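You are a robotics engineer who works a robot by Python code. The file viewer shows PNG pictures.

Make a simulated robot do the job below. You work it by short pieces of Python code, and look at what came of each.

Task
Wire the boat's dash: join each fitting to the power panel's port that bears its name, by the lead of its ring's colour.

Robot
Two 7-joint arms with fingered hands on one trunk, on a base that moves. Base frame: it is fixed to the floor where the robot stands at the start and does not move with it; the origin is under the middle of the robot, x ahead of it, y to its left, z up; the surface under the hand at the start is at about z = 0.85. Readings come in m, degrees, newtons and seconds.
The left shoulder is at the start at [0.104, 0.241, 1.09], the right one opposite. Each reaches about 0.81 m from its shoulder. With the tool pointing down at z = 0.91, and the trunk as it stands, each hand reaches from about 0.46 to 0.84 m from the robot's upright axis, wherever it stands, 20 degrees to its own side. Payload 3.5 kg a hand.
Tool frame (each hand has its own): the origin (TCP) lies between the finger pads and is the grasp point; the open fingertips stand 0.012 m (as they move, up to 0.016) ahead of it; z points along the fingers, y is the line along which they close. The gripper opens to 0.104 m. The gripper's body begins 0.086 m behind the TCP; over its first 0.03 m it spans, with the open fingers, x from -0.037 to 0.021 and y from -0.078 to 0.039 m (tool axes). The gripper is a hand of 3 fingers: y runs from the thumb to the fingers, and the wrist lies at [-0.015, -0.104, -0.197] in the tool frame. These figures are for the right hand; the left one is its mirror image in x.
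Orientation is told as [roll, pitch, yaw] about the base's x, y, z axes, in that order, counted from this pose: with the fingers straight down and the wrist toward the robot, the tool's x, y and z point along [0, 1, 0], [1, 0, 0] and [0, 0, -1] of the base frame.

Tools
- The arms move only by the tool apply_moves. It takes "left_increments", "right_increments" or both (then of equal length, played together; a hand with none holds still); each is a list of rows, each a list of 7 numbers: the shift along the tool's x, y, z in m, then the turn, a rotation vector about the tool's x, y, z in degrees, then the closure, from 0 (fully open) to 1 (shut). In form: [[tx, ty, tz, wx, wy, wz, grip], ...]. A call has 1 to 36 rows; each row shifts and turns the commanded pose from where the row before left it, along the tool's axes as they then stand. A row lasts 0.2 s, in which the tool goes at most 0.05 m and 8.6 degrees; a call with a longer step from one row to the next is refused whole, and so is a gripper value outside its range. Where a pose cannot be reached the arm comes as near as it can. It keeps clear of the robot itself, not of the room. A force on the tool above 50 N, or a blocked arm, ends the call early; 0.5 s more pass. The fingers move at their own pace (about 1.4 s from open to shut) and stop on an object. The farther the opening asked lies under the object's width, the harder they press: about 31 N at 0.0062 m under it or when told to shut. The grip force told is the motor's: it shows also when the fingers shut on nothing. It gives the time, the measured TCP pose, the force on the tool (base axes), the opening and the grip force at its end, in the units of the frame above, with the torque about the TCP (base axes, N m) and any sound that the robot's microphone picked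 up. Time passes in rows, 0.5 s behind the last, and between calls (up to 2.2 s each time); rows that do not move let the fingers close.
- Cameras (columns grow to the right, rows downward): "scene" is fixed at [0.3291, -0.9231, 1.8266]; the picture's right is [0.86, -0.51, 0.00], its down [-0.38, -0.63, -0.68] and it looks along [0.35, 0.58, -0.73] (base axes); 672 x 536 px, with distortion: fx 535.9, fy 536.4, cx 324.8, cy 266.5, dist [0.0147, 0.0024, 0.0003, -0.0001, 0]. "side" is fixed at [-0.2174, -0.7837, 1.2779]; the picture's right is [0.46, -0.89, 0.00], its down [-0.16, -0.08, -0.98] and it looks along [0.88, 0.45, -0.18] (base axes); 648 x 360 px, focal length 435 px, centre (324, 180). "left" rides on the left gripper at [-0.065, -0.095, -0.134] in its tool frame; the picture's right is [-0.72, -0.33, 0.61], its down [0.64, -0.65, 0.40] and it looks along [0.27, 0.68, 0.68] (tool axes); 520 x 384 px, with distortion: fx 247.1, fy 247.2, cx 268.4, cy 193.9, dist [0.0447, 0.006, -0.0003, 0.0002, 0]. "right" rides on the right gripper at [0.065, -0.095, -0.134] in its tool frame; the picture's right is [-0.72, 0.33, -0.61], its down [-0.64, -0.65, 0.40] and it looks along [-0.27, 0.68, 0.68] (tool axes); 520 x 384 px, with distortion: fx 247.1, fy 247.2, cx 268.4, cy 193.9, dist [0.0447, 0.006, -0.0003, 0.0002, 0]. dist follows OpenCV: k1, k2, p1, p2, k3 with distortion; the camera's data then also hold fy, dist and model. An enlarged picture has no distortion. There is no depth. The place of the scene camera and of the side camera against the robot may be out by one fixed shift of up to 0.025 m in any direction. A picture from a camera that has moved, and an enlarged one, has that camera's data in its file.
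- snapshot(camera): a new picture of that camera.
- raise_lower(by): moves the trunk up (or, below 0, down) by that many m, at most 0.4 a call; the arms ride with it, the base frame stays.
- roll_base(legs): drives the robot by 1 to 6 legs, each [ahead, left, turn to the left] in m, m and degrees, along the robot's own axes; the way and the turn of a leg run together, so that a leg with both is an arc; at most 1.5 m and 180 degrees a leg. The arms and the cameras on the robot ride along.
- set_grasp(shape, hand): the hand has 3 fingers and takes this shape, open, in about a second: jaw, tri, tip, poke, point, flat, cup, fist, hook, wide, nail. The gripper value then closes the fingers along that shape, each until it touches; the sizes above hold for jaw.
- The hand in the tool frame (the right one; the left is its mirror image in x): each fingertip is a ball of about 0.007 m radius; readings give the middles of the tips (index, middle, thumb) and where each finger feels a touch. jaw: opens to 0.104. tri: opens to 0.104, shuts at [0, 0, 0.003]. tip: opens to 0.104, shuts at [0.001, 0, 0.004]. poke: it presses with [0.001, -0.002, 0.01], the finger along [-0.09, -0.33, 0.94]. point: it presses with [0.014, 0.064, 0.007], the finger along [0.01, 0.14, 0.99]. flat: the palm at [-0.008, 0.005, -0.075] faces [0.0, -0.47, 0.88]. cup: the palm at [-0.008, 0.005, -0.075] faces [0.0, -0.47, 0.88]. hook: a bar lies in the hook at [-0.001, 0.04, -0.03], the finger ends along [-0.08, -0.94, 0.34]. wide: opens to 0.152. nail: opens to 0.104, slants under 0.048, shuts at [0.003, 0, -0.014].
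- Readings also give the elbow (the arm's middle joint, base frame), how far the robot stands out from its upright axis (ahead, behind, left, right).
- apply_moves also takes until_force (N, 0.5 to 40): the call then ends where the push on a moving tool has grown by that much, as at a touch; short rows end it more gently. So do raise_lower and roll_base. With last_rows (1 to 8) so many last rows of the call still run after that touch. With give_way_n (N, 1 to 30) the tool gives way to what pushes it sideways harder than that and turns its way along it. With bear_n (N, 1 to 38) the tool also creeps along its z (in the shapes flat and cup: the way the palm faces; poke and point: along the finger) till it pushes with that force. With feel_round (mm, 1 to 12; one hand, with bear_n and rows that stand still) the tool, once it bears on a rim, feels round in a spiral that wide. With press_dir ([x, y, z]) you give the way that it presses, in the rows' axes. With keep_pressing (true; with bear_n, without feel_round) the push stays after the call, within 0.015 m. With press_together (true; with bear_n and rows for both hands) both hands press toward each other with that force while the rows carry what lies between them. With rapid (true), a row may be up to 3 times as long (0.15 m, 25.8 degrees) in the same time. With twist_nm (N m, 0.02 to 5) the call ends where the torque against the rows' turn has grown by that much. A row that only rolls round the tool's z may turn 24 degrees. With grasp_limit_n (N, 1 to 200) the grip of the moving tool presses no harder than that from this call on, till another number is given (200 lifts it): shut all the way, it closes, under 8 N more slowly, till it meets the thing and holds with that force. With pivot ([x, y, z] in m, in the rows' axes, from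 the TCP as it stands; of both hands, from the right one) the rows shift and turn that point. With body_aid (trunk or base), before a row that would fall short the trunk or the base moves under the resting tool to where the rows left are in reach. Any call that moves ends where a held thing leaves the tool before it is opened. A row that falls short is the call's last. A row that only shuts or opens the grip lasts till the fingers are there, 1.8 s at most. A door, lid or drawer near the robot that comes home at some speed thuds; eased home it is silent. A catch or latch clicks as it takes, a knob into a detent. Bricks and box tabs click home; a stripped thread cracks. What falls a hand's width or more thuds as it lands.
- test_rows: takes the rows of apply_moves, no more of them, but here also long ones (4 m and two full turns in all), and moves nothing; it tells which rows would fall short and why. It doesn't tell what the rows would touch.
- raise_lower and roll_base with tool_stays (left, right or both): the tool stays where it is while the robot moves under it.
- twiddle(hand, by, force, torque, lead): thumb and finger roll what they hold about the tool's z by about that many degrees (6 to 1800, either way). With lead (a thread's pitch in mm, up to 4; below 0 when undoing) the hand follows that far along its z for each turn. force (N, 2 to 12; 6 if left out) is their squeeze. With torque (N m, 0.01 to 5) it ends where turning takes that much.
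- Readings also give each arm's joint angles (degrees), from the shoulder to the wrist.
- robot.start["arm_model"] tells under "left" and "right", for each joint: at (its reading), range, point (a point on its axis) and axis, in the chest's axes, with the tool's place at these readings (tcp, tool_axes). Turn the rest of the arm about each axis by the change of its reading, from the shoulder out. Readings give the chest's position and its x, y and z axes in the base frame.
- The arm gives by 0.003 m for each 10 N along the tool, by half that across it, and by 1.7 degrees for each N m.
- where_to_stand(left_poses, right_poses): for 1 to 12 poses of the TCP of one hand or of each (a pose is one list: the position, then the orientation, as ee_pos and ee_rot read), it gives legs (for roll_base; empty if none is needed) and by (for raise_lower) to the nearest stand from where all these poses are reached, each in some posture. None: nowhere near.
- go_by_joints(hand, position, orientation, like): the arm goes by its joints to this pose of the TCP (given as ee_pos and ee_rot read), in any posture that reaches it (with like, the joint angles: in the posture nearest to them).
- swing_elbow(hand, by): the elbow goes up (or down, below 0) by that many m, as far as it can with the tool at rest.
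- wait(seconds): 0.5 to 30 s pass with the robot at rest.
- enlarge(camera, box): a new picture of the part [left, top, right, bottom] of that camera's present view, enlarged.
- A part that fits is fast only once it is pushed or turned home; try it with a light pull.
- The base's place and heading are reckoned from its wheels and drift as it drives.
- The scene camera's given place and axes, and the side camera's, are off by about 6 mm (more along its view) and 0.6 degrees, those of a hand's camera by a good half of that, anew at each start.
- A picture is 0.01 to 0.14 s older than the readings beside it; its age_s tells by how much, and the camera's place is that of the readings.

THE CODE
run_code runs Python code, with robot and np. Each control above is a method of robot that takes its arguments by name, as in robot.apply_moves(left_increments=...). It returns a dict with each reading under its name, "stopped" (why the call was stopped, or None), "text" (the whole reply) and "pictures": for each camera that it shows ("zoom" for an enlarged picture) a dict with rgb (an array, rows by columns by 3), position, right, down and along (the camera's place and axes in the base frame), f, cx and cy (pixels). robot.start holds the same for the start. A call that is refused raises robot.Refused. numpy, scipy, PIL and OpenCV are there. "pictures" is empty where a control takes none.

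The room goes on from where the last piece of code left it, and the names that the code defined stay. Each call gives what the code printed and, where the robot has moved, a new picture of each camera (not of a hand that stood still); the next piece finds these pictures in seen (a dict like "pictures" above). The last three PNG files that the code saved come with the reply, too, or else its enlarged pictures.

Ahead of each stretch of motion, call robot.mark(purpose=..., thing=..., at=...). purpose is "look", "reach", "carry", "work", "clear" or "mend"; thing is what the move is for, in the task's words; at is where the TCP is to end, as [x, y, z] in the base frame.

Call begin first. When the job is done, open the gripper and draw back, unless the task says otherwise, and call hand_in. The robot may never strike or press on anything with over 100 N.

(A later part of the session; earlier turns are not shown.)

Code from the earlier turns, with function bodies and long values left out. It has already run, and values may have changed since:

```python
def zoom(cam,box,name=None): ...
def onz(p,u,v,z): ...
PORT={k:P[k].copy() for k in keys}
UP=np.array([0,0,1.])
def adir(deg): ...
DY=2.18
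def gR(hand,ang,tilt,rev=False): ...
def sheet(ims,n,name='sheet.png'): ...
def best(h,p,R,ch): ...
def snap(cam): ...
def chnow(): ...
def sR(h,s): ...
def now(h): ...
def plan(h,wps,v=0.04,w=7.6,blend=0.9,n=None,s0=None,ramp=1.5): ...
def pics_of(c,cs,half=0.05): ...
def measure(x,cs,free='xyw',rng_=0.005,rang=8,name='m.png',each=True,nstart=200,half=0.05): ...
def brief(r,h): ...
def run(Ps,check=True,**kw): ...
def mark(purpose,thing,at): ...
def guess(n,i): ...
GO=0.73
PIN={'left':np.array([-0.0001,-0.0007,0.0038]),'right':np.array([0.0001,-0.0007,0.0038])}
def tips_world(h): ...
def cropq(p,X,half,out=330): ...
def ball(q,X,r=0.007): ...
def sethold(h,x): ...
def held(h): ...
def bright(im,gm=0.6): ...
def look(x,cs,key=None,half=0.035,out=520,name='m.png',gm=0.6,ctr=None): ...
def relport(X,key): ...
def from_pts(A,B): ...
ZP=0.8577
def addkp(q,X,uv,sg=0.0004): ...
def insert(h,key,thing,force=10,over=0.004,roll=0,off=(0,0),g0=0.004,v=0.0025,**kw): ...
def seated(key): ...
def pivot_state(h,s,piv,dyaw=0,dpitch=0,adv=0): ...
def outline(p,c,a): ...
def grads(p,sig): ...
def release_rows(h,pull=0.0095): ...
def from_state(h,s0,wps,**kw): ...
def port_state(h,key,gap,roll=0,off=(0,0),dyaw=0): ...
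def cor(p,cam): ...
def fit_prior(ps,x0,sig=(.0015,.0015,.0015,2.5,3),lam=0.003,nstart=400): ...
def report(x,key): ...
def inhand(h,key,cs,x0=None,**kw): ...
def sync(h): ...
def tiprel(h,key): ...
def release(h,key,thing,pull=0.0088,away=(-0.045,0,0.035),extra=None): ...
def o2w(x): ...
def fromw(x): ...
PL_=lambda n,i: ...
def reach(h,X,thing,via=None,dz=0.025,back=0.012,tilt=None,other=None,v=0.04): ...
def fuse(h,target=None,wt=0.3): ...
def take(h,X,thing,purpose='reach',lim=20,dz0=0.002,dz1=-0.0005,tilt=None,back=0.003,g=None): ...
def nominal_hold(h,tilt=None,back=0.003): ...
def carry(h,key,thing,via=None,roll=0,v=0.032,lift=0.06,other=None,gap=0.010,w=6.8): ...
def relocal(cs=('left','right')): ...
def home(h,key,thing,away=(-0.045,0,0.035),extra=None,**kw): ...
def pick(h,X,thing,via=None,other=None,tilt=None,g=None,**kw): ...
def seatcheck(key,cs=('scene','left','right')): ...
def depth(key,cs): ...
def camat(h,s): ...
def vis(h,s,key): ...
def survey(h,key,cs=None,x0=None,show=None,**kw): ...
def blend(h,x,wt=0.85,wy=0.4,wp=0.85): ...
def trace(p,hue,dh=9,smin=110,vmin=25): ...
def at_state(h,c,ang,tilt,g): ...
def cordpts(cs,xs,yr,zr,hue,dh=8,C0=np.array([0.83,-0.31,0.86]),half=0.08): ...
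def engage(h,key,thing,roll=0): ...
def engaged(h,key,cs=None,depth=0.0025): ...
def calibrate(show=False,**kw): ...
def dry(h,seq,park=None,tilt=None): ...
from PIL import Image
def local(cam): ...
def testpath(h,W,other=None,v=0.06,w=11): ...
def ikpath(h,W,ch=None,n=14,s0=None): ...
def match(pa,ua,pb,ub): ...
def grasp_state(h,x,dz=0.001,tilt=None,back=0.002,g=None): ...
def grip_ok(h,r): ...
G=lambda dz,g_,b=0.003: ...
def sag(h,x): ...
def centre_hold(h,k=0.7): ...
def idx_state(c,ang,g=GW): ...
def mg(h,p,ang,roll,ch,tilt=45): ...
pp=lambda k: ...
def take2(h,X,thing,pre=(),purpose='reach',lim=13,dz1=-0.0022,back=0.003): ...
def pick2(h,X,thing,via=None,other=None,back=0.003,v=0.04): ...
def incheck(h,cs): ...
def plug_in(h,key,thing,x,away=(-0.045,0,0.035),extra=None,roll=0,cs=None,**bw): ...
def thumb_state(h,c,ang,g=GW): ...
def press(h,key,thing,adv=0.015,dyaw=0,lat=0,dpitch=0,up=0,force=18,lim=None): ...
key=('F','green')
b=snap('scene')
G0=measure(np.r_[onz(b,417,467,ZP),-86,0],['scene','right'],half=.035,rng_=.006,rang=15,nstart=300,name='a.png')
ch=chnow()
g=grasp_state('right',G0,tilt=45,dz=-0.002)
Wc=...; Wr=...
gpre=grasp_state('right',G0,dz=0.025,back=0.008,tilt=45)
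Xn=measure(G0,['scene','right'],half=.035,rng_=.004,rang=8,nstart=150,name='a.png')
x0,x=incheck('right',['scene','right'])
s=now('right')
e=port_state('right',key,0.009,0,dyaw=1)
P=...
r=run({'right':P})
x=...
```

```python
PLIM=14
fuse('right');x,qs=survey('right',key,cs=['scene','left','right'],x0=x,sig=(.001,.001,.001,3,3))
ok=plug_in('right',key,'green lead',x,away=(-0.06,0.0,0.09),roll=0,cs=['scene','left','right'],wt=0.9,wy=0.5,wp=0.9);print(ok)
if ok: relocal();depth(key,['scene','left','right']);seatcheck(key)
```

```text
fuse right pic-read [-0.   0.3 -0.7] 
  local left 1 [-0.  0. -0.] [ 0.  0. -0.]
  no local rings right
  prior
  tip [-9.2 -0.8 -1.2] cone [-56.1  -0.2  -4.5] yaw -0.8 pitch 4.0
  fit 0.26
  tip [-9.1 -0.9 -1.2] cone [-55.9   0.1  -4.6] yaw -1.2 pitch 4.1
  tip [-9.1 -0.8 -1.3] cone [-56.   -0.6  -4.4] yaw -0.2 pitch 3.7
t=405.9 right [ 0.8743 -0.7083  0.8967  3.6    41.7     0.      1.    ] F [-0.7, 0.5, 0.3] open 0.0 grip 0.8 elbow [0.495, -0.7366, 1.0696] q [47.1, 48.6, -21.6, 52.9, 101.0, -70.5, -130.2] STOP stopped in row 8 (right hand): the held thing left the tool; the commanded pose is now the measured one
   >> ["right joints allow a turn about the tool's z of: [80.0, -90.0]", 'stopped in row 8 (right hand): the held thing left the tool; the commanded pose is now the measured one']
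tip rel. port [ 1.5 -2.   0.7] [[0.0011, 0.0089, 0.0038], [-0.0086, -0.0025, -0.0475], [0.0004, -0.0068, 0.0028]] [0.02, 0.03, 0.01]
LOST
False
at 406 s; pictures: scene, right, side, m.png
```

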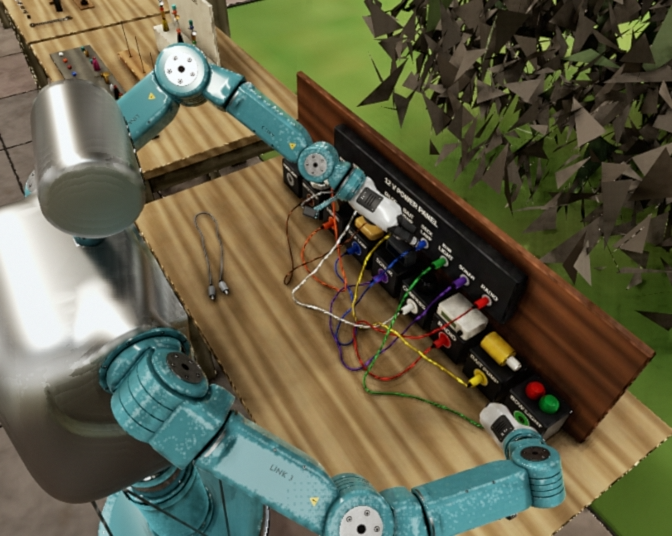

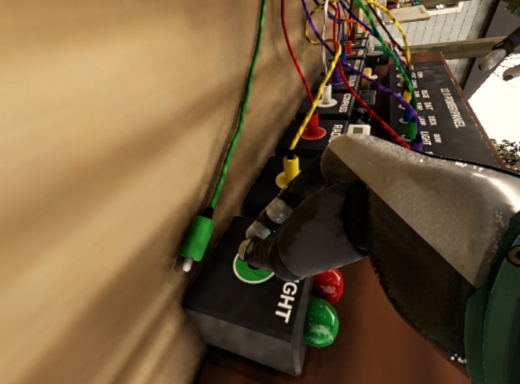

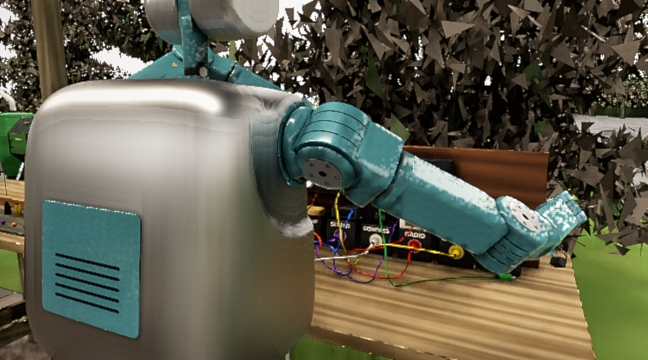

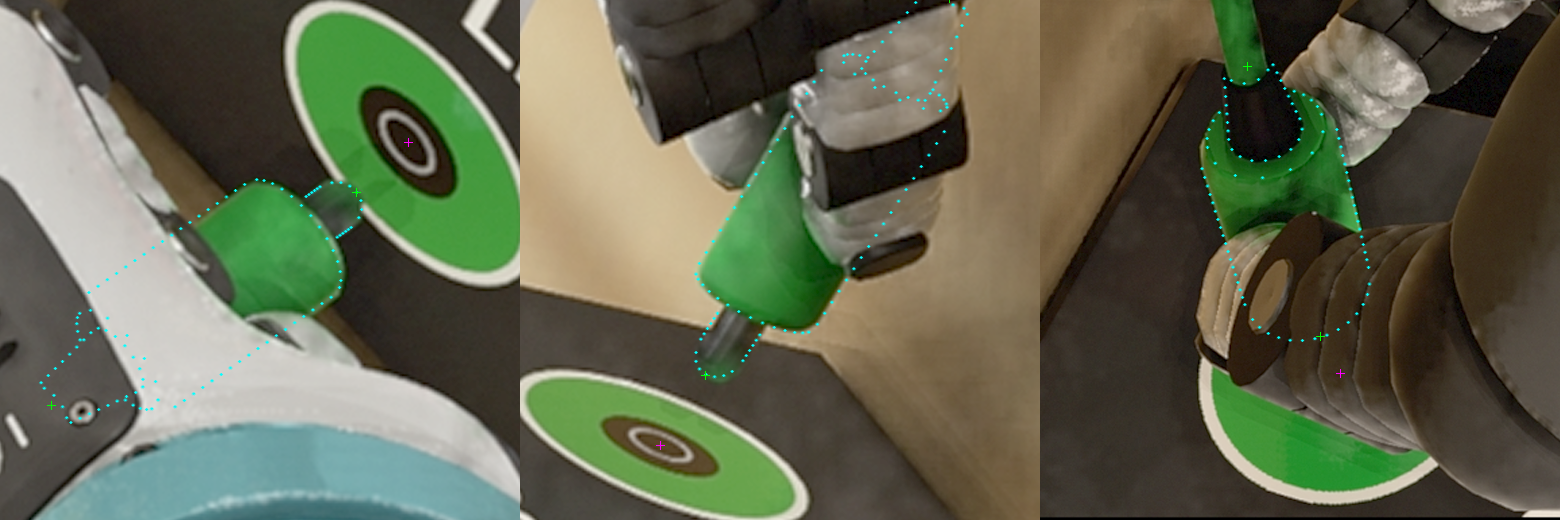

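```python
b=snap('right');c=onz(b,197,237,ZP);c2=onz(b,210,209,ZP);print(c,np.degrees(np.arctan2(*(c-c2)[1::-1])))
relocal()
X=measure(np.r_[c,np.degrees(np.arctan2(*(c-c2)[1::-1])),0],['left','right','side'],half=.035,rng_=.006,rang=15,nstart=400,name='a.png')
g=grasp_state('right',X,tilt=45);R=sR('right',g)
for nm,v in(('index tip',[0,.028,.004]),('index knuckle',[0,.045,-.04]),('index base',[0,.05,-.08]),('middle',[-.028,.04,-.04]),('cam',[.065,-.095,-.134])): print(nm,g[:3]+R@np.array(v))
print(best('right',g[:3],R,chnow()),PORT[key])
```

```text
[ 0.868  -0.7202  0.8577] -71.36043652847398
  local left 1 [-0.  0. -0.] [ 0.01  0.01 -0.  ]
  no local rings right
   left [  0.869   -0.7195   0.8577 -67.4388   0.    ] 0.5
   right [  0.8699  -0.7194   0.8577 -67.0386   0.    ] 0.52
   side [  0.8699  -0.7197   0.8577 -67.1621   0.    ] 0.49
  all ['left', 'right', 'side'] [  0.8693  -0.7196   0.8577 -67.2288   0.    ] 0.47
index tip [ 0.8961 -0.7064  0.8602]
index knuckle [ 0.8982 -0.6718  0.8921]
index base [ 0.8905 -0.6443  0.9207]
middle [ 0.9003 -0.6924  0.9117]
cam [ 0.7248 -0.6226  0.9053]
 53 q[ 61  59 -80  90   7 -49  34] el[ 0.49 -0.76  1.11] cl0.52 [ 0.9013 -0.7063  0.8923]
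at 406 s; pictures: a.png
```

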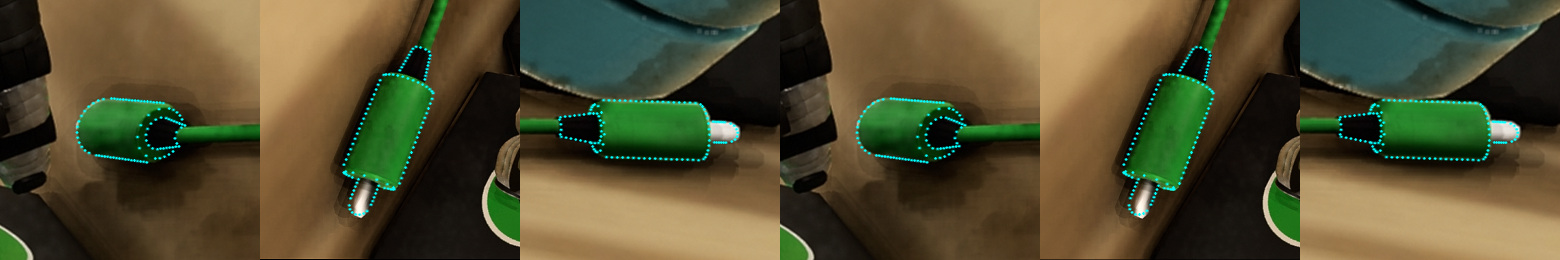

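```python
nrm=np.cross(UP,adir(X[3]));c0=np.r_[X[:2],0.8612]-adir(X[3])*0.006+nrm*0.0195
a0=idx_state(c0,-38);a1=idx_state(c0-nrm*0.046,-42);print(c0,a0,a1)
Xe=np.r_[(X[:3]-nrm*0.040)[:2],ZP,-55,0];gpre=grasp_state('right',Xe,dz=0.028,back=0.012,tilt=45)
s=now('right')
P1=list(plan('right',[s+[-.016,-.006,.006,-12,2,0,-.2],a0+[-.002,0,.03,0,0,0,0],a0],v=0.014,w=7.5,blend=0.7,ramp=2))
P2=from_state('right',P1[-1],[a1],v=0.010,blend=0.3,ramp=1.5)
P3=from_state('right',P2[-1],[a1+[.004,.003,.018,-3,0,0,0],gpre],v=0.018,blend=0.5,ramp=1.5)
P=np.array(P1+P2+P3);print(len(P1),len(P2),len(P3))
# nearest approach of the index side to the box face
print(max((st[:3]+sR('right',st)@np.array([0,0.104*(1-st[6])/2+0.007,0.004]))[0] for st in P)+0.008)
mark('mend','green lead',grasp_state('right',Xe,tilt=45));r=run({'right':P});fuse('right',gpre)
c=Xe[:3];ims=[]
for p in pics_of(c,['scene','left','right'],0.06): ims.append(bright(cropq(p,c,0.06,450)['rgb'],0.7))
sheet(ims,3,'a.png')
```

```text
[ 0.885  -0.7065  0.8612] [  0.8649  -0.7281   0.8644 -38.      45.       0.       0.57  ] [  0.8211  -0.7445   0.8644 -42.      45.       0.       0.57  ]
9 6 4
0.8932445248017375
t=410.2 right [  0.8257  -0.7216   0.8901 -54.9     45.       3.1      0.73  ] F [-0.2, -0.3, 0.6] open 0.0297 grip 0.0 elbow [0.3882, -0.7315, 0.9999] q [11.7, 45.4, -5.0, 103.5, 21.0, -47.6, -26.4]  
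   >> ["right joints allow a turn about the tool's z of: [60.0, -220.0]"]
  fuse right pic-read [-0.6 -0.3 -2.9] ('tgt-read', array([-0.3, -0.5, -1.6]))
at 410 s; pictures: scene, right, side, a.png
```

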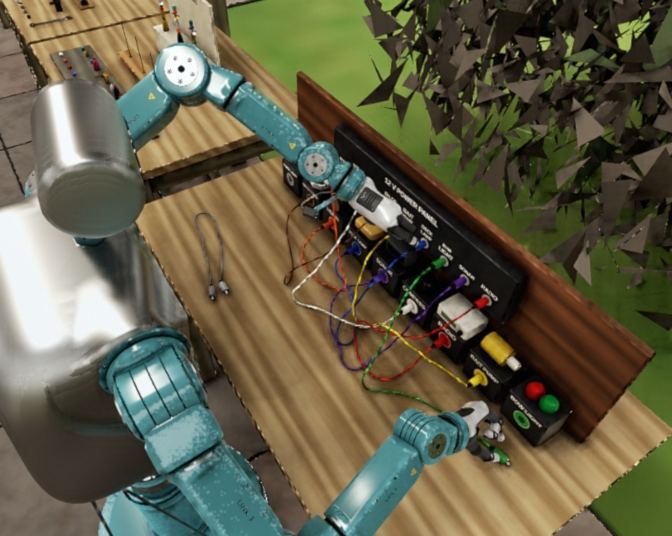

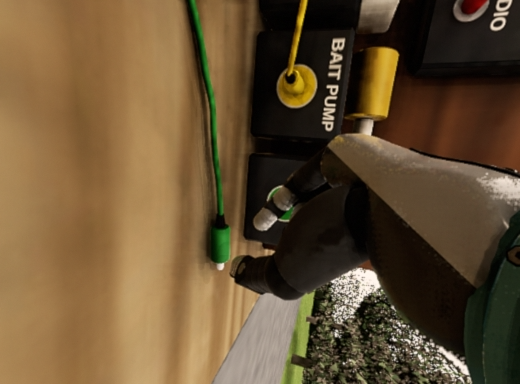

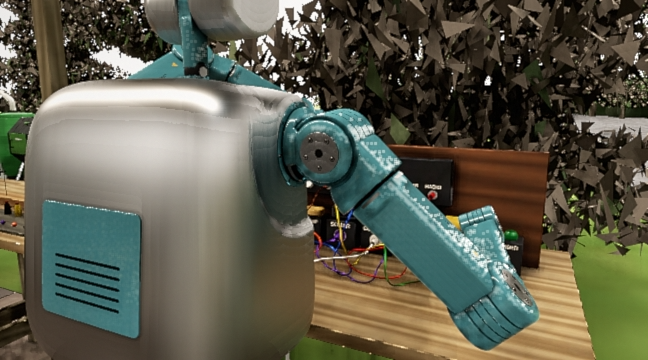

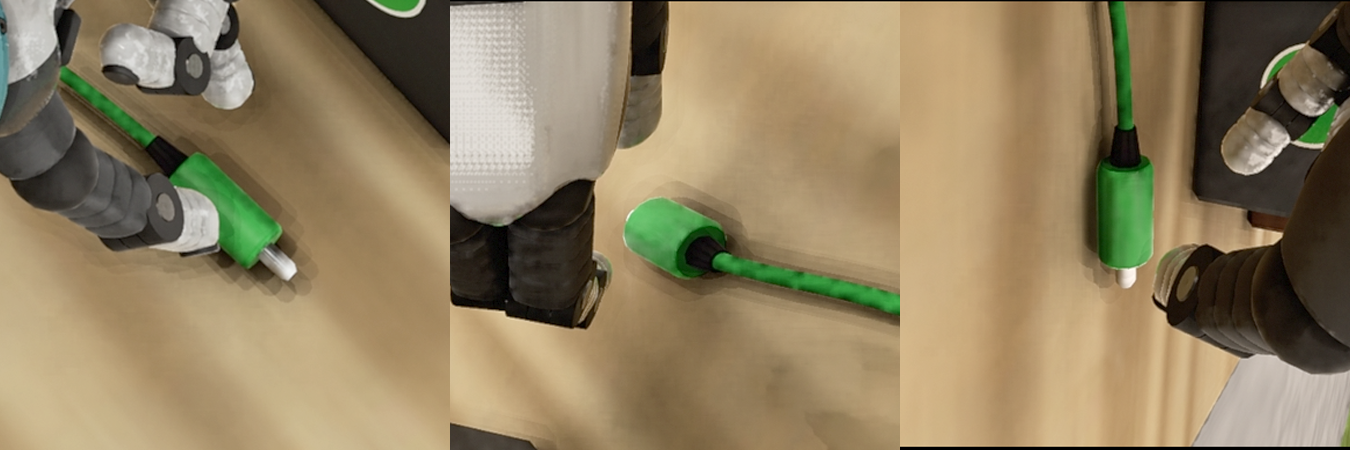

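```python
relocal()
X=measure(np.r_[0.832,-0.735,ZP,-78,0],['scene','left','right'],half=.035,rng_=.006,rang=12,nstart=300,name='a.png')
PIN['right'][1]=0.0;ROLLP=5.0
r=take2('right',X,'green lead',pre=[grasp_state('right',X,dz=0.022,back=0.008,tilt=45)+[0,0,0,4,0,0,0]],purpose='mend')
x0,x=incheck('right',['scene','left','right'])
```

```text
local left 1 [ 0.  0. -0.] [0. 0. 0.]
  no local rings right
   scene [  0.835   -0.7318   0.8577 -81.5592   0.    ] 0.4
   left [  0.8348  -0.7318   0.8577 -81.6324   0.    ] 0.5
   right [  0.8321  -0.7311   0.8577 -82.0054   0.    ] 0.53
  all ['scene', 'left', 'right'] [  0.8348  -0.732    0.8577 -81.6515   0.    ] 0.38
t=413.6 right [  0.8353  -0.7278   0.8596 -81.8     45.       5.       1.    ] F [-0.1, -0.4, 3.2] open 0.0123 grip 13.4 elbow [0.4272, -0.6483, 0.9514] q [19.8, 25.7, -5.2, 95.2, -13.9, -61.1, -7.4]  
   >> ["right joints allow a turn about the tool's z of: [120.0, -130.0]"]
   target [  0.8338  -0.7265   0.8582 -81.6515  45.       5.       1.    ] [[0.0011, 0.0095, 0.0032], [-0.009, -0.003, -0.0517], [-0.0034, -0.0137, 0.0019]] [[0.0008, 0.0058, 0.0036], None, [-0.0021, -0.0095, 0.0035]]
  fuse right pic-read [-1.7  1.3  1.1] 
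[  0.8341  -0.7329   0.8569 -81.8359   0.0058] [  0.8333  -0.7314   0.8587 -78.7562   0.4507] 0.27
  pinch -1.5 mm from centre; axis above index 0.7, above thumb -1.4
at 414 s; pictures: scene, right, side, a.png, m.png
```

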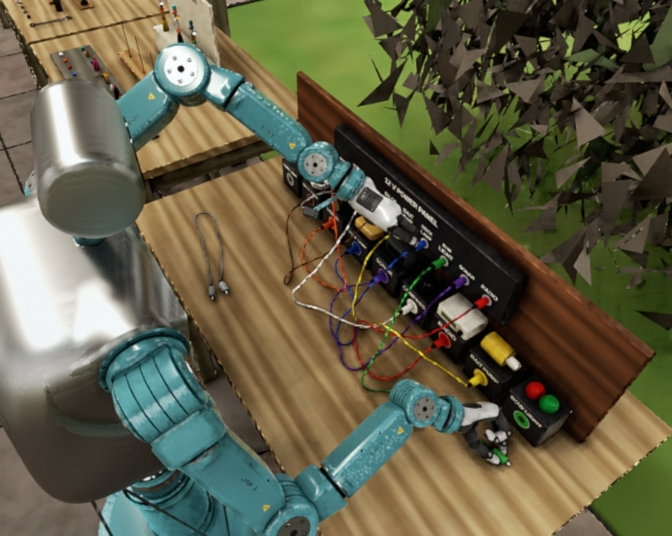

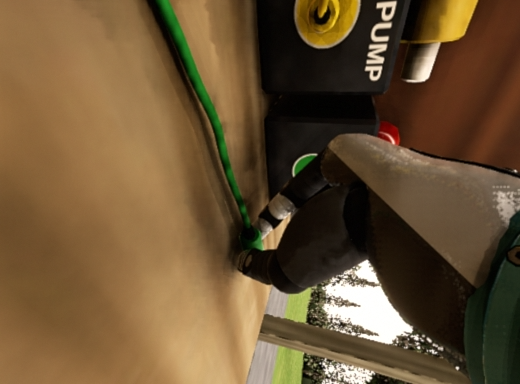

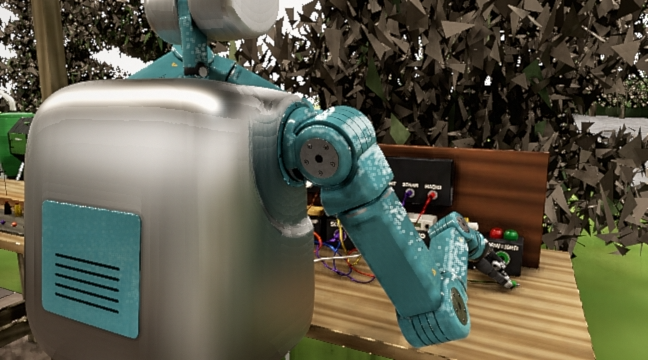

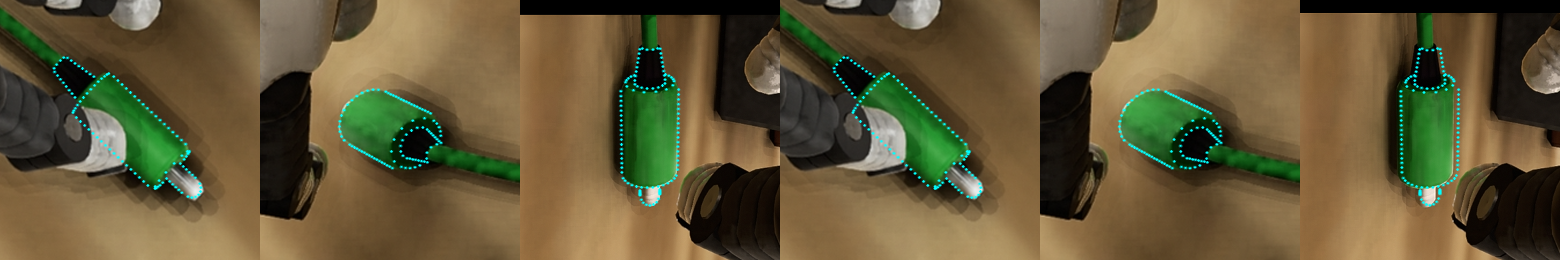

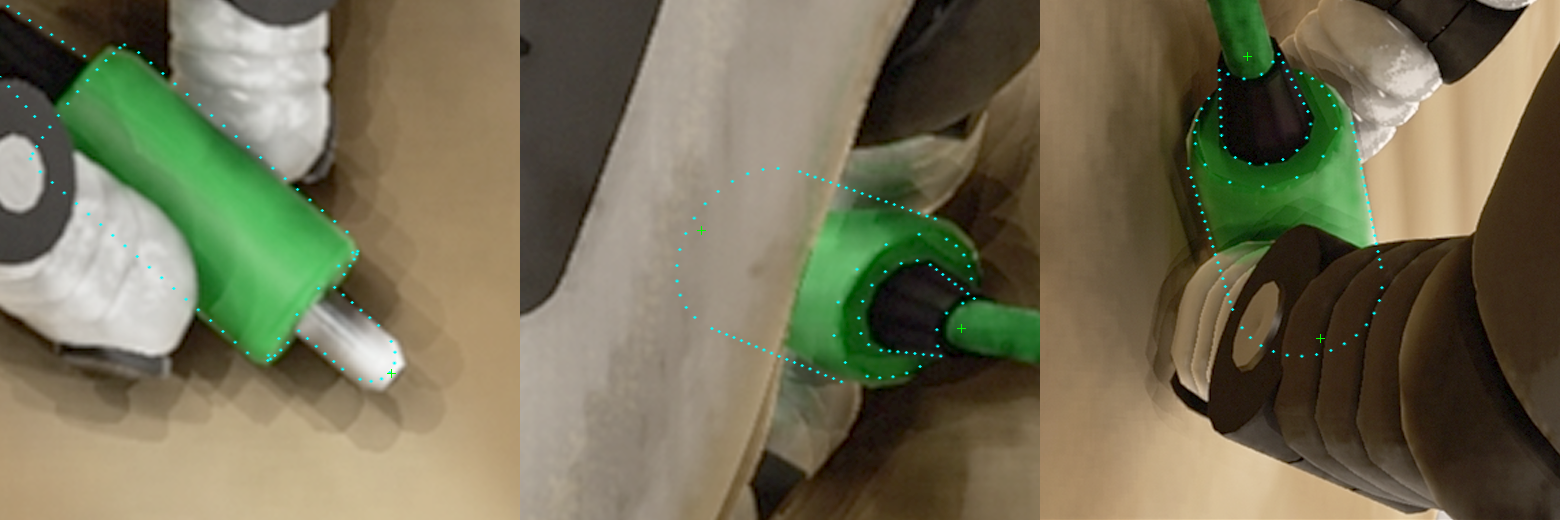

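```python
sethold('right',0.3*x+0.7*x0);s=now('right');e=port_state('right',key,0.008,0,dyaw=1)
P=plan('right',[s+[0,0,.022,3,0,0,0],np.r_[0.828,-0.717,0.897,-35,45,2,1],e+np.r_[-adir(DY)*.014,-5,0,0,0],e],v=0.014,w=7.5,blend=0.8,ramp=2.5)
P=np.vstack([s,P]);print(len(P))
mark('carry','green lead',e);r=run({'right':P},grasp_limit_n=7);print(e,r['right_fingertips'],r.get('right_touch'));fuse('right',e)
if grip_ok('right',r): x,qs=survey('right',key,cs=['scene','left','right']);sag('right',x)
```

```text
16
t=417.2 right [ 0.8658 -0.7043  0.8925  2.5    44.8     0.      1.    ] F [-0.2, 0.3, 0.1] open 0.0104 grip 3.7 elbow [0.47, -0.7483, 1.0664] q [40.6, 52.7, -22.9, 60.6, 107.4, -63.2, -130.9]  
   >> ["right joints allow a turn about the tool's z of: [360.0, -190.0]"]
[ 0.8652 -0.7068  0.8949  2.2385 44.947  -0.0009  1.    ] [[0.0006, 0.0109, 0.0036], [-0.0089, -0.0024, -0.0542], [-0.0021, -0.0145, 0.003]] [[0.001, 0.0058, 0.0042], None, [-0.0014, -0.0089, 0.0041]]
  fuse right pic-read [-1.2 -0.3 -0.6] ('tgt-read', array([-0.6, -2.5,  2.4]))
  local left 1 [-0.1 -0.   0. ] [-0.01  0.01 -0.02]
  no local rings right
  prior
  tip [-8.   1.7 -2. ] cone [-55.    0.7  -1.9] yaw 1.2 pitch -0.0
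  fit 0.24
  tip [-9.4 -0.1 -1.5] cone [-56.3   2.5  -4.1] yaw -3.1 pitch 3.2
  pinch -0.8 mm from centre; axis above index -0.5, above thumb -2.9
at 417 s; pictures: scene, right, side, m.png
```

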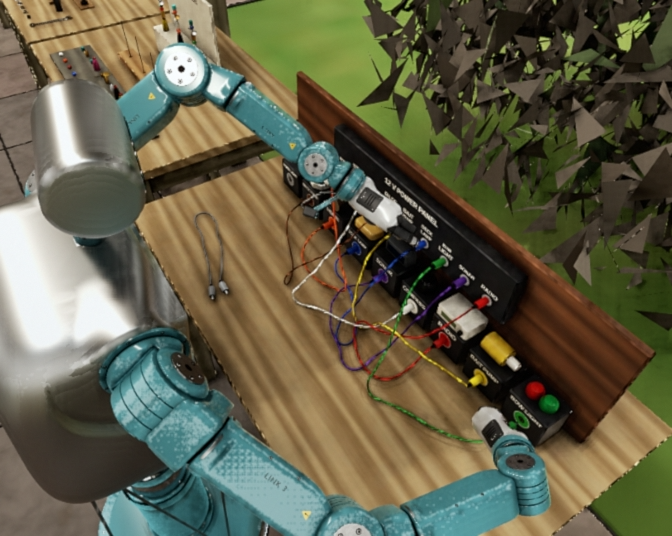

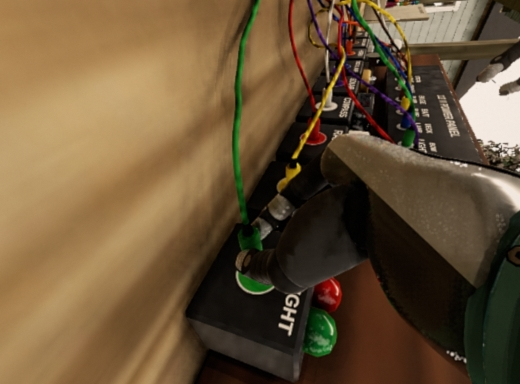

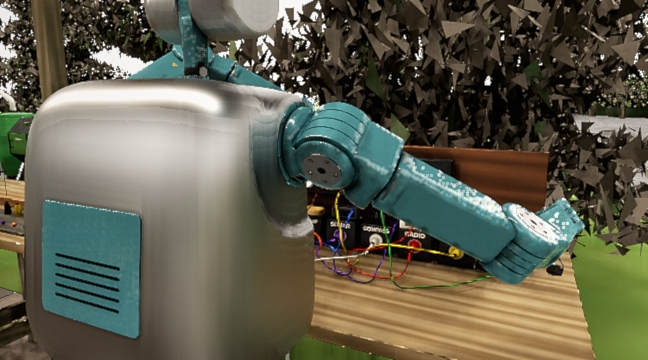

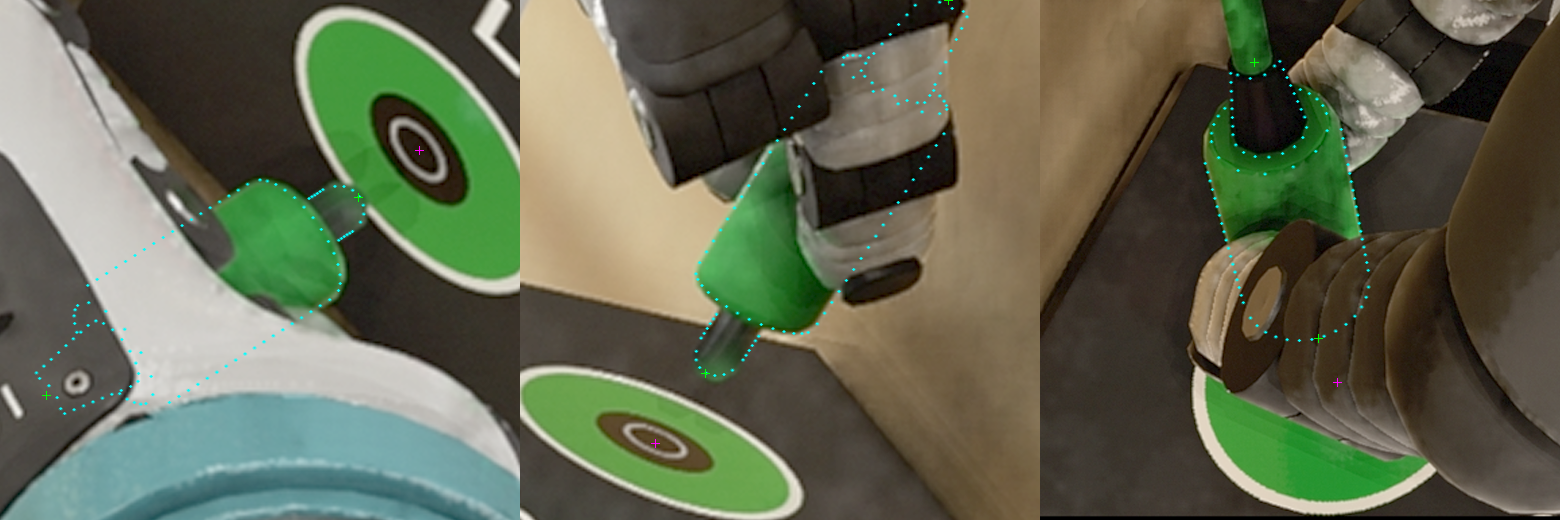

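```python
PLIM=15
fuse('right');x,qs=survey('right',key,cs=['scene','left','right'],x0=x,sig=(.001,.001,.001,3,3))
ok=plug_in('right',key,'green lead',x,away=(-0.06,0.0,0.09),roll=0,cs=['scene','left','right'],wt=0.95,wy=0.6,wp=0.9);print(ok)
if ok: relocal();depth(key,['scene','left','right']);seatcheck(key)
```

```text
fuse right pic-read [-0.5  0.5 -1.1] 
  local left 1 [-0.1 -0.   0. ] [-0.01  0.01 -0.02]
  no local rings right
  prior
  tip [-9.4 -0.1 -1.5] cone [-56.3   2.5  -4.1] yaw -3.1 pitch 3.2
  fit 0.26
  tip [-9.1 -0.4 -1.2] cone [-55.8   3.2  -4.5] yaw -4.4 pitch 4.1
  tip [-9.1 -0.2 -1.3] cone [-55.9   1.5  -4.2] yaw -2.1 pitch 3.6
t=419.3 right [ 0.8776 -0.7078  0.896   5.1    41.2    -0.1     1.    ] F [-3.9, 0.2, 0.6] open 0.0112 grip 6.6 elbow [0.5043, -0.7325, 1.0799] q [50.9, 48.7, -26.8, 49.0, 104.0, -71.2, -132.8]  
   >> ["right joints allow a turn about the tool's z of: [130.0, -80.0]"]
tip rel. port [ 3.5 -2.4  0.6] [[0.0006, 0.0109, 0.0036], [-0.0089, -0.0024, -0.0542], [-0.0021, -0.0145, 0.003]] [0.0, 0.0, 0.0]
  local left 1 [-0. -0. -0.] [ 0.  0. -0.]
  no local rings right
  prior
  tip [2.6 0.1 0. ] cone [-44.4   0.1   0. ] yaw 0.0 pitch 0.0
  fit 0.23
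  tip [ 1.7 -0.   0.1] cone [-45.2  -2.2  -0.9] yaw 2.6 pitch 1.1
t=421.2 right [ 0.8873 -0.7068  0.8974  4.6    40.     -0.1     1.    ] F [-13.8, 1.5, 0.6] open 0.0113 grip 14.9 elbow [0.5215, -0.7213, 1.0878] q [55.6, 46.1, -28.3, 42.7, 102.0, -72.9, -133.7]  
   >> ["right joints allow a turn about the tool's z of: [130.0, -70.0]", 'heard: snap']
[-0.02, 0.07, 0.0] [[0.0019, 0.0105, 0.0037], [-0.0083, -0.0017, -0.0574], [-0.0004, -0.0132, 0.0019]] [[0.0019, 0.0059, 0.0043], None, [0.0008, -0.0082, 0.0033]]
t=424.1 right [ 0.8248 -0.7085  0.9846  4.5    40.5    -0.1     0.73  ] F [1.0, -0.3, 0.7] open 0.0281 grip 0.0 elbow [0.4409, -0.7881, 1.1131] q [41.1, 65.5, -22.0, 76.6, 110.9, -69.1, -115.0]  
   >> ["right joints allow a turn about the tool's z of: [110.0, -100.0]"]
  fuse right pic-read [-0.2 -0.1  0.9] 
True
  no local rings left
  no local rings right
('F', 'green') ['scene', 'left', 'right'] 0.36  tip [8.8 0.8 0.5] cone [-38.2  -0.7   0.1] yaw 1.8 pitch 0.5
at 424 s; pictures: scene, right, side, m.png, seat.png
```

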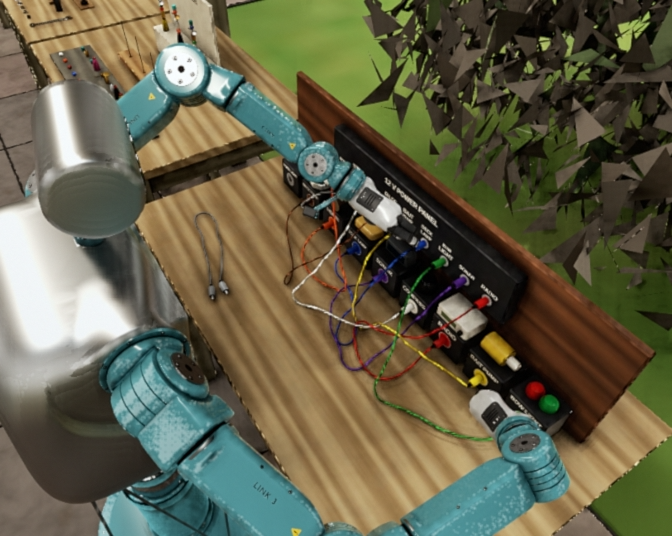

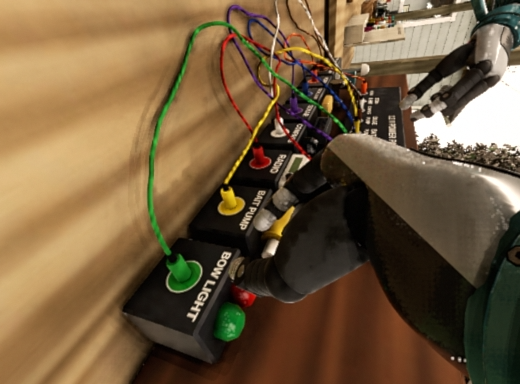

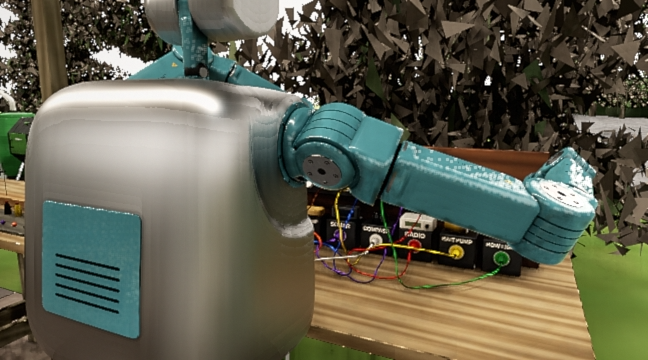

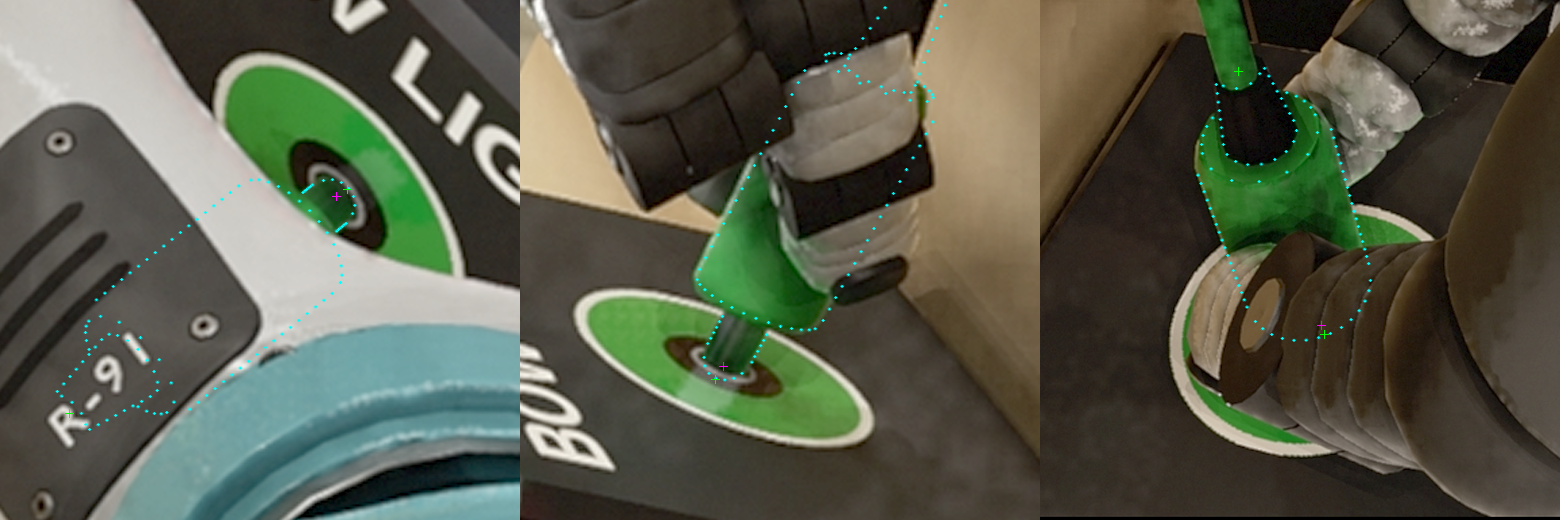

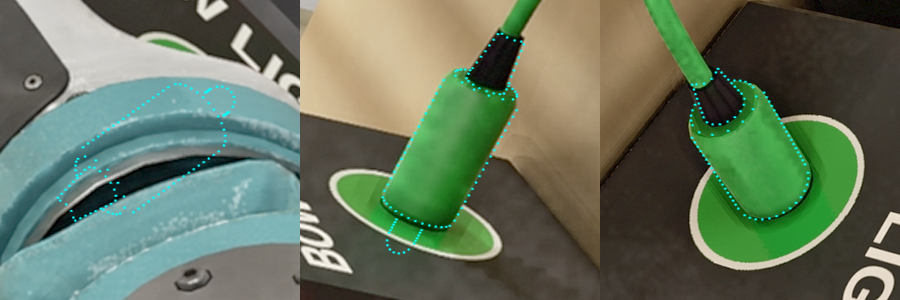

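```python
b=snap('scene')
S0=measure(np.r_[onz(b,224,288,ZP),-85,0],['scene'],half=.035,rng_=.006,rang=20,nstart=400,name='a.png')
S1=measure(np.r_[onz(b,212,293,ZP),-100,0],['scene'],half=.035,rng_=.006,rang=20,nstart=400,name='b.png')
z3=cor(zoom('scene',[150,190,310,318]),'scene');Image.fromarray(z3['rgb']).save('c.png')
kF=('F','grey');kP=('P','grey')
for s in([0.78,-0.45,1.14,0,50,0,GO],[0.78,-0.38,1.14,0,50,0,GO],[0.76,-0.40,1.12,8,47,0,GO],[0.78,-0.52,1.14,0,50,0,GO]): print(s,vis('right',s,kF),vis('right',s,kP))
ROLLP=3.5;nominal_hold('left',45);g=grasp_state('left',S0,tilt=45);e=port_state('left',kF,-0.016,0)
Wr=[[0.72,-0.22,1.09,-25,42,-10,GO],[0.60,-0.09,1.0,-65,45,-4,GO],g+[0,.02,.055,0,0,0,0],g]
Wc=[g+[0,0,.05,0,0,0,0],[0.68,0.02,0.98,-40,45,0,1],e+[-.08,0,.015,0,0,0,0],e]
print(testpath('left',Wr+Wc));ikpath('left',Wr+Wc,n=16)
```

```text
all ['scene'] [  0.5555  -0.088    0.8577 -90.9015   0.    ] 0.49
  all ['scene'] [   0.5255   -0.0875    0.8577 -107.992     0.    ] 0.5
[0.78, -0.45, 1.14, 0, 50, 0, 0.73] 106 43
[0.78, -0.38, 1.14, 0, 50, 0, 0.73] 107 38
[0.76, -0.4, 1.12, 8, 47, 0, 0.73] 69 7
[0.78, -0.52, 1.14, 0, 50, 0, 0.73] 107 47
every row is in reach
left 
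margin 25.57943030551239
[  0.82  -0.33   1.1   -4.23  37.24 -15.55] [  65.   11.  -42.   98. -121.   66.  137.]
[  0.76  -0.27   1.1  -15.69  39.87 -12.49] [ 97.  41. -86. 110. -85.  32. 130.]
[  0.71  -0.21   1.08 -27.85  42.21  -9.57] [ 116.   52. -112.  118.  -40.   25.   82.]
[  0.67  -0.16   1.05 -42.91  43.34  -7.31] [ 93.  63. -89. 118. -44.  47.  67.]
[  0.62  -0.11   1.02 -57.93  44.47  -5.06] [ 78.  69. -78. 116. -42.  65.  49.]
[  0.59  -0.08   0.97 -72.98  45.    -3.85] [ 70.  69. -76. 112. -44.  79.  33.]
[  0.56  -0.07   0.93 -88.08  45.    -3.55] [ 72.  64. -86. 106. -48.  87.  19.]
[  0.55  -0.08   0.87 -90.9   45.    -3.5 ] [ 59.  58. -78. 101. -56.  87.  17.]
[  0.57  -0.07   0.92 -83.6   45.    -3.  ] [ 70.  65. -83. 105. -48.  84.  20.]
[  0.61  -0.04   0.94 -68.53  45.    -1.96] [ 73.  71. -84. 104. -43.  78.  23.]
[  0.65  -0.01   0.96 -53.46  45.    -0.93] [ 83.  77. -93. 103. -38.  70.  27.]
[  0.68   0.03   0.98 -38.39  45.     0.  ] [ 65.  80. -70. 102. -41.  65.  37.]
[  0.72   0.07   0.95 -23.28  45.     0.  ] [ 42.  79. -47.  96. -45.  58.  41.]
[ 0.75  0.12  0.93 -8.18 45.    0.  ] [ 34.  76. -40.  90. -48.  49.  46.]
[ 0.8   0.16  0.91  2.16 45.    0.  ] [ 37.  66. -36.  78. -59.  48.  53.]
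[ 0.86  0.16  0.9   2.16 45.    0.  ] [ 45.  50. -27.  60. -74.  60.  52.]
at 424 s; pictures: scene, side, a.png, b.png, c.png
```

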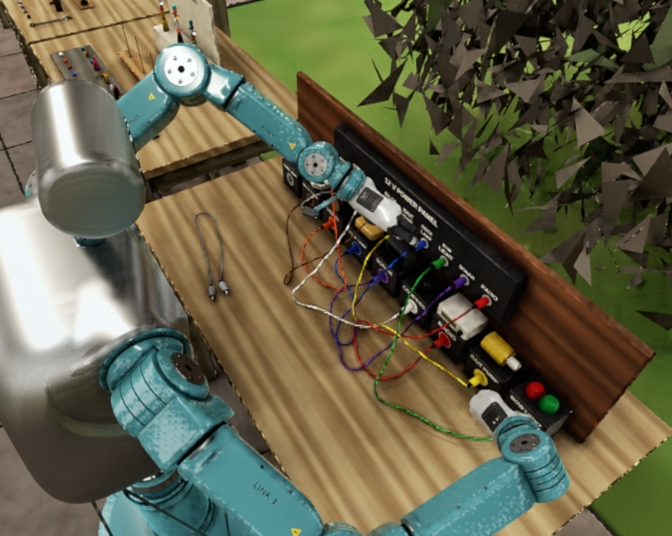

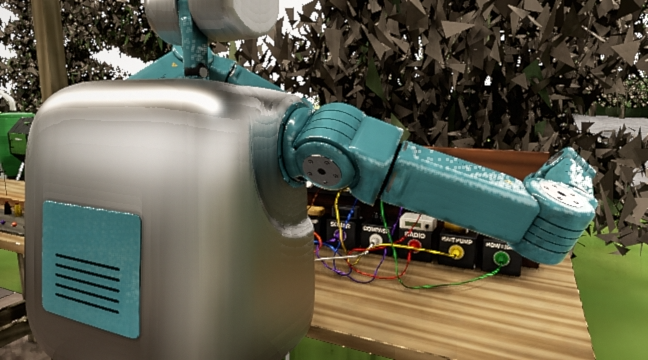

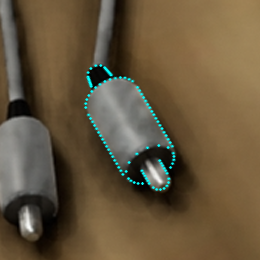

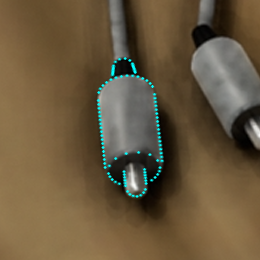

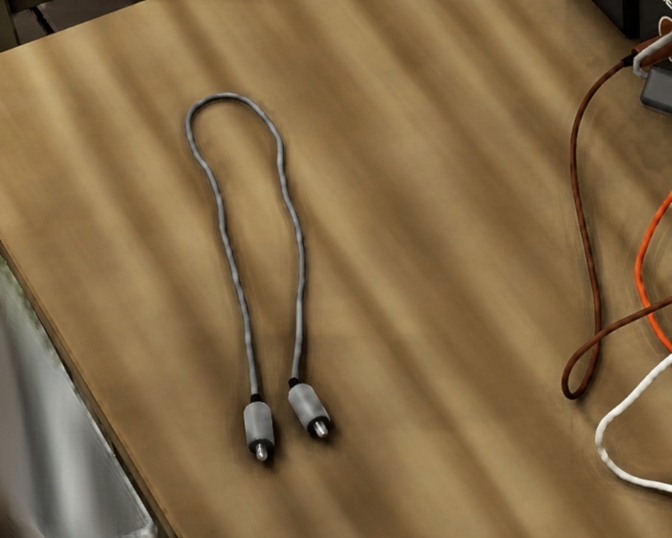

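```python
key=kF;PIN['left'][1]=-0.001
RP3=np.array([0.78,-0.48,1.14,0,50,0,GO])
lft=np.cross(UP,adir(S0[3]))
def gs0(dz,back,side,g=None):
    s=grasp_state('left',S0,dz=dz,tilt=45,back=back,g=g);s[:3]+=lft*side;return s
gpre=gs0(0.026,-0.004,0.005)
w=[[0.72,-0.22,1.09,-25,42,-10,GO],[0.60,-0.10,1.0,-65,45,-4,GO],gpre+[0,.008,.03,3,0,0,0],gpre]
PLf=plan('left',w,v=0.04,blend=0.8,ramp=2);n=len(PLf)
PR=plan('right',[[0.79,-0.68,1.08,2,46,0,GO],RP3],n=n,ramp=2)
mark('reach','grey lead',grasp_state('left',S0,tilt=45));r=run({'left':PLf,'right':PR});fuse('left',gpre);fuse('right',RP3)
relocal();Xn=measure(S0,['scene','left'],half=.035,rng_=.004,rang=8,nstart=150,name='a.png')
```

```text
t=427.7 left [  0.5599  -0.0889   0.8866 -90.7     44.9     -3.3      0.73  ] F [-0.6, 0.0, 0.1] open 0.0302 grip 0.0 elbow [0.4926, 0.2004, 1.1659] q [85.2, 56.0, -110.5, 101.6, -42.9, 76.3, 9.3]  
   >> ["left joints allow a turn about the tool's z of: [110.0, -150.0]", "right joints allow a turn about the tool's z of: [70.0, -220.0]"]
t=427.7 right [ 0.7808 -0.4793  1.1431 -0.3    50.1     0.2     0.73  ] F [-0.4, 0.2, 0.2] open 0.0281 grip 0.0 elbow [0.4893, -0.7679, 1.1312] q [58.7, 59.0, -29.1, 125.2, 76.2, -64.2, -50.4]  
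   >> ["left joints allow a turn about the tool's z of: [110.0, -150.0]", "right joints allow a turn about the tool's z of: [70.0, -220.0]"]
  fuse left pic-read [ 0.4 -1.  -2. ] ('tgt-read', array([-0.2, -0.5, -0.1]))
  fuse right pic-read [ 0.2 -0.8 -3.2] ('tgt-read', array([-0.8, -0.7, -3.1]))
  no local rings left
  local right 2 [-0.1  0.3  0.5] [ 0.04 -0.1   0.06]
   scene [  0.5555  -0.0884   0.8577 -90.6202   0.    ] 0.47
   left [  0.5556  -0.0874   0.8577 -91.4518   0.    ] 0.41
  all ['scene', 'left'] [  0.5555  -0.0877   0.8577 -90.9459   0.    ] 0.42
at 428 s; pictures: scene, right, left, side, a.png
```

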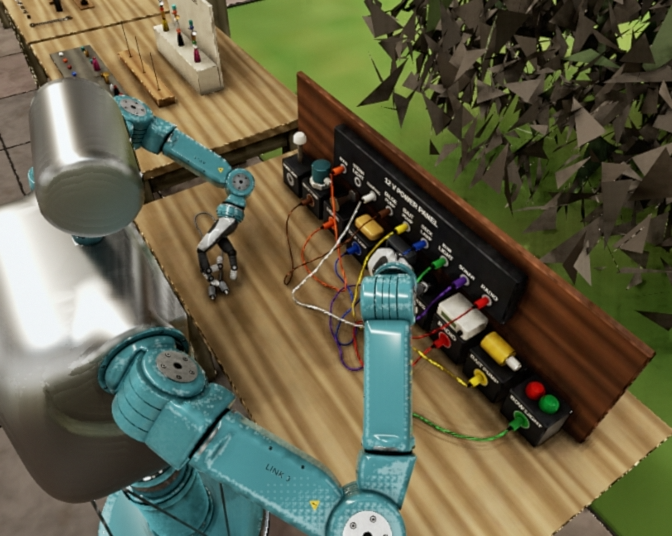

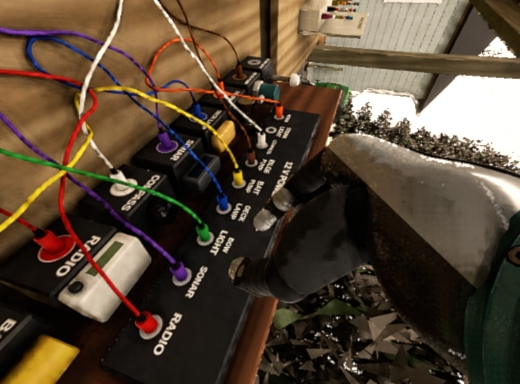

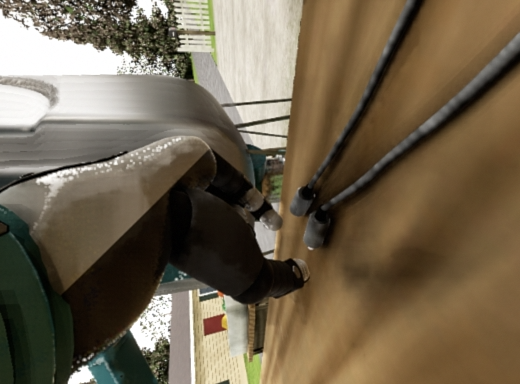

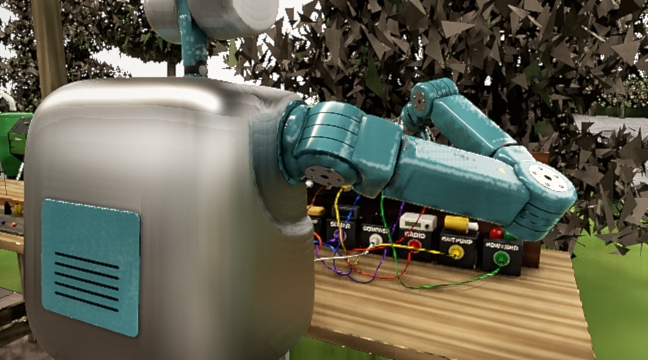

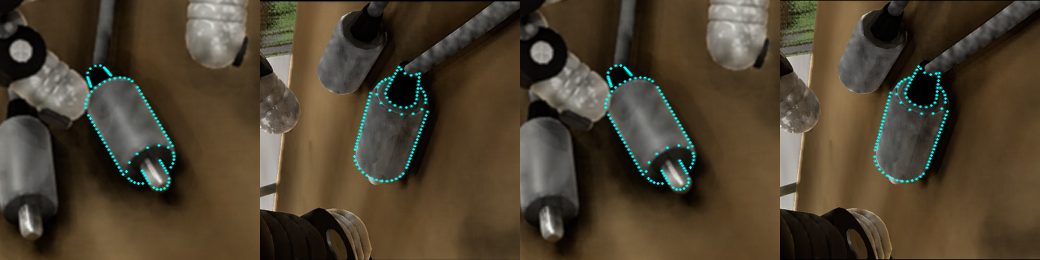

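```python
S0=Xn.copy()
P=list(plan('left',[gs0(0.012,-0.008,0.0052),gs0(0.003,-0.008,0.005),gs0(0.002,-0.002,0.0005),gs0(0.002,0.003,0)],v=0.008,w=5,blend=0.3,ramp=1.5))+[gs0(0,0.003,0,0.81),gs0(-0.002,0.003,0,0.9),gs0(-0.002,0.003,0,1)]
mark('reach','grey lead',P[-1]);r=run({'left':np.array(P)},grasp_limit_n=12);print(P[-1],r['left_fingertips'],r.get('left_touch'));fuse('left');nominal_hold('left',45);centre_hold('left')
x0,x=incheck('left',['scene','left'])
```

```text
t=430.3 left [  0.5534  -0.0834   0.8604 -90.8     45.2     -3.3      1.    ] F [-0.1, -1.1, 3.8] open 0.0129 grip 12.3 elbow [0.4927, 0.1987, 1.1595] q [83.6, 55.5, -113.3, 99.5, -43.2, 74.7, 5.1]  
   >> ["left joints allow a turn about the tool's z of: [140.0, -160.0]"]
[  0.5548  -0.0821   0.8585 -90.9459  45.      -3.5      1.    ] [[-0.0006, 0.0111, 0.0035], [0.0086, -0.0031, -0.0496], [0.002, -0.0131, 0.0019]] [[-0.0013, 0.0091, 0.0056], None, [0.0005, -0.0085, 0.0028]]
  fuse left pic-read [ 0.1  0.7 -1.1] 
[  0.5538  -0.0887   0.8566 -90.7949   0.1813] [  0.5542  -0.0878   0.8577 -90.9807  -1.7169] 0.26
  pinch -2.4 mm from centre; axis above index 0.3, above thumb -1.3
at 432 s; pictures: scene, left, side, m.png
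```

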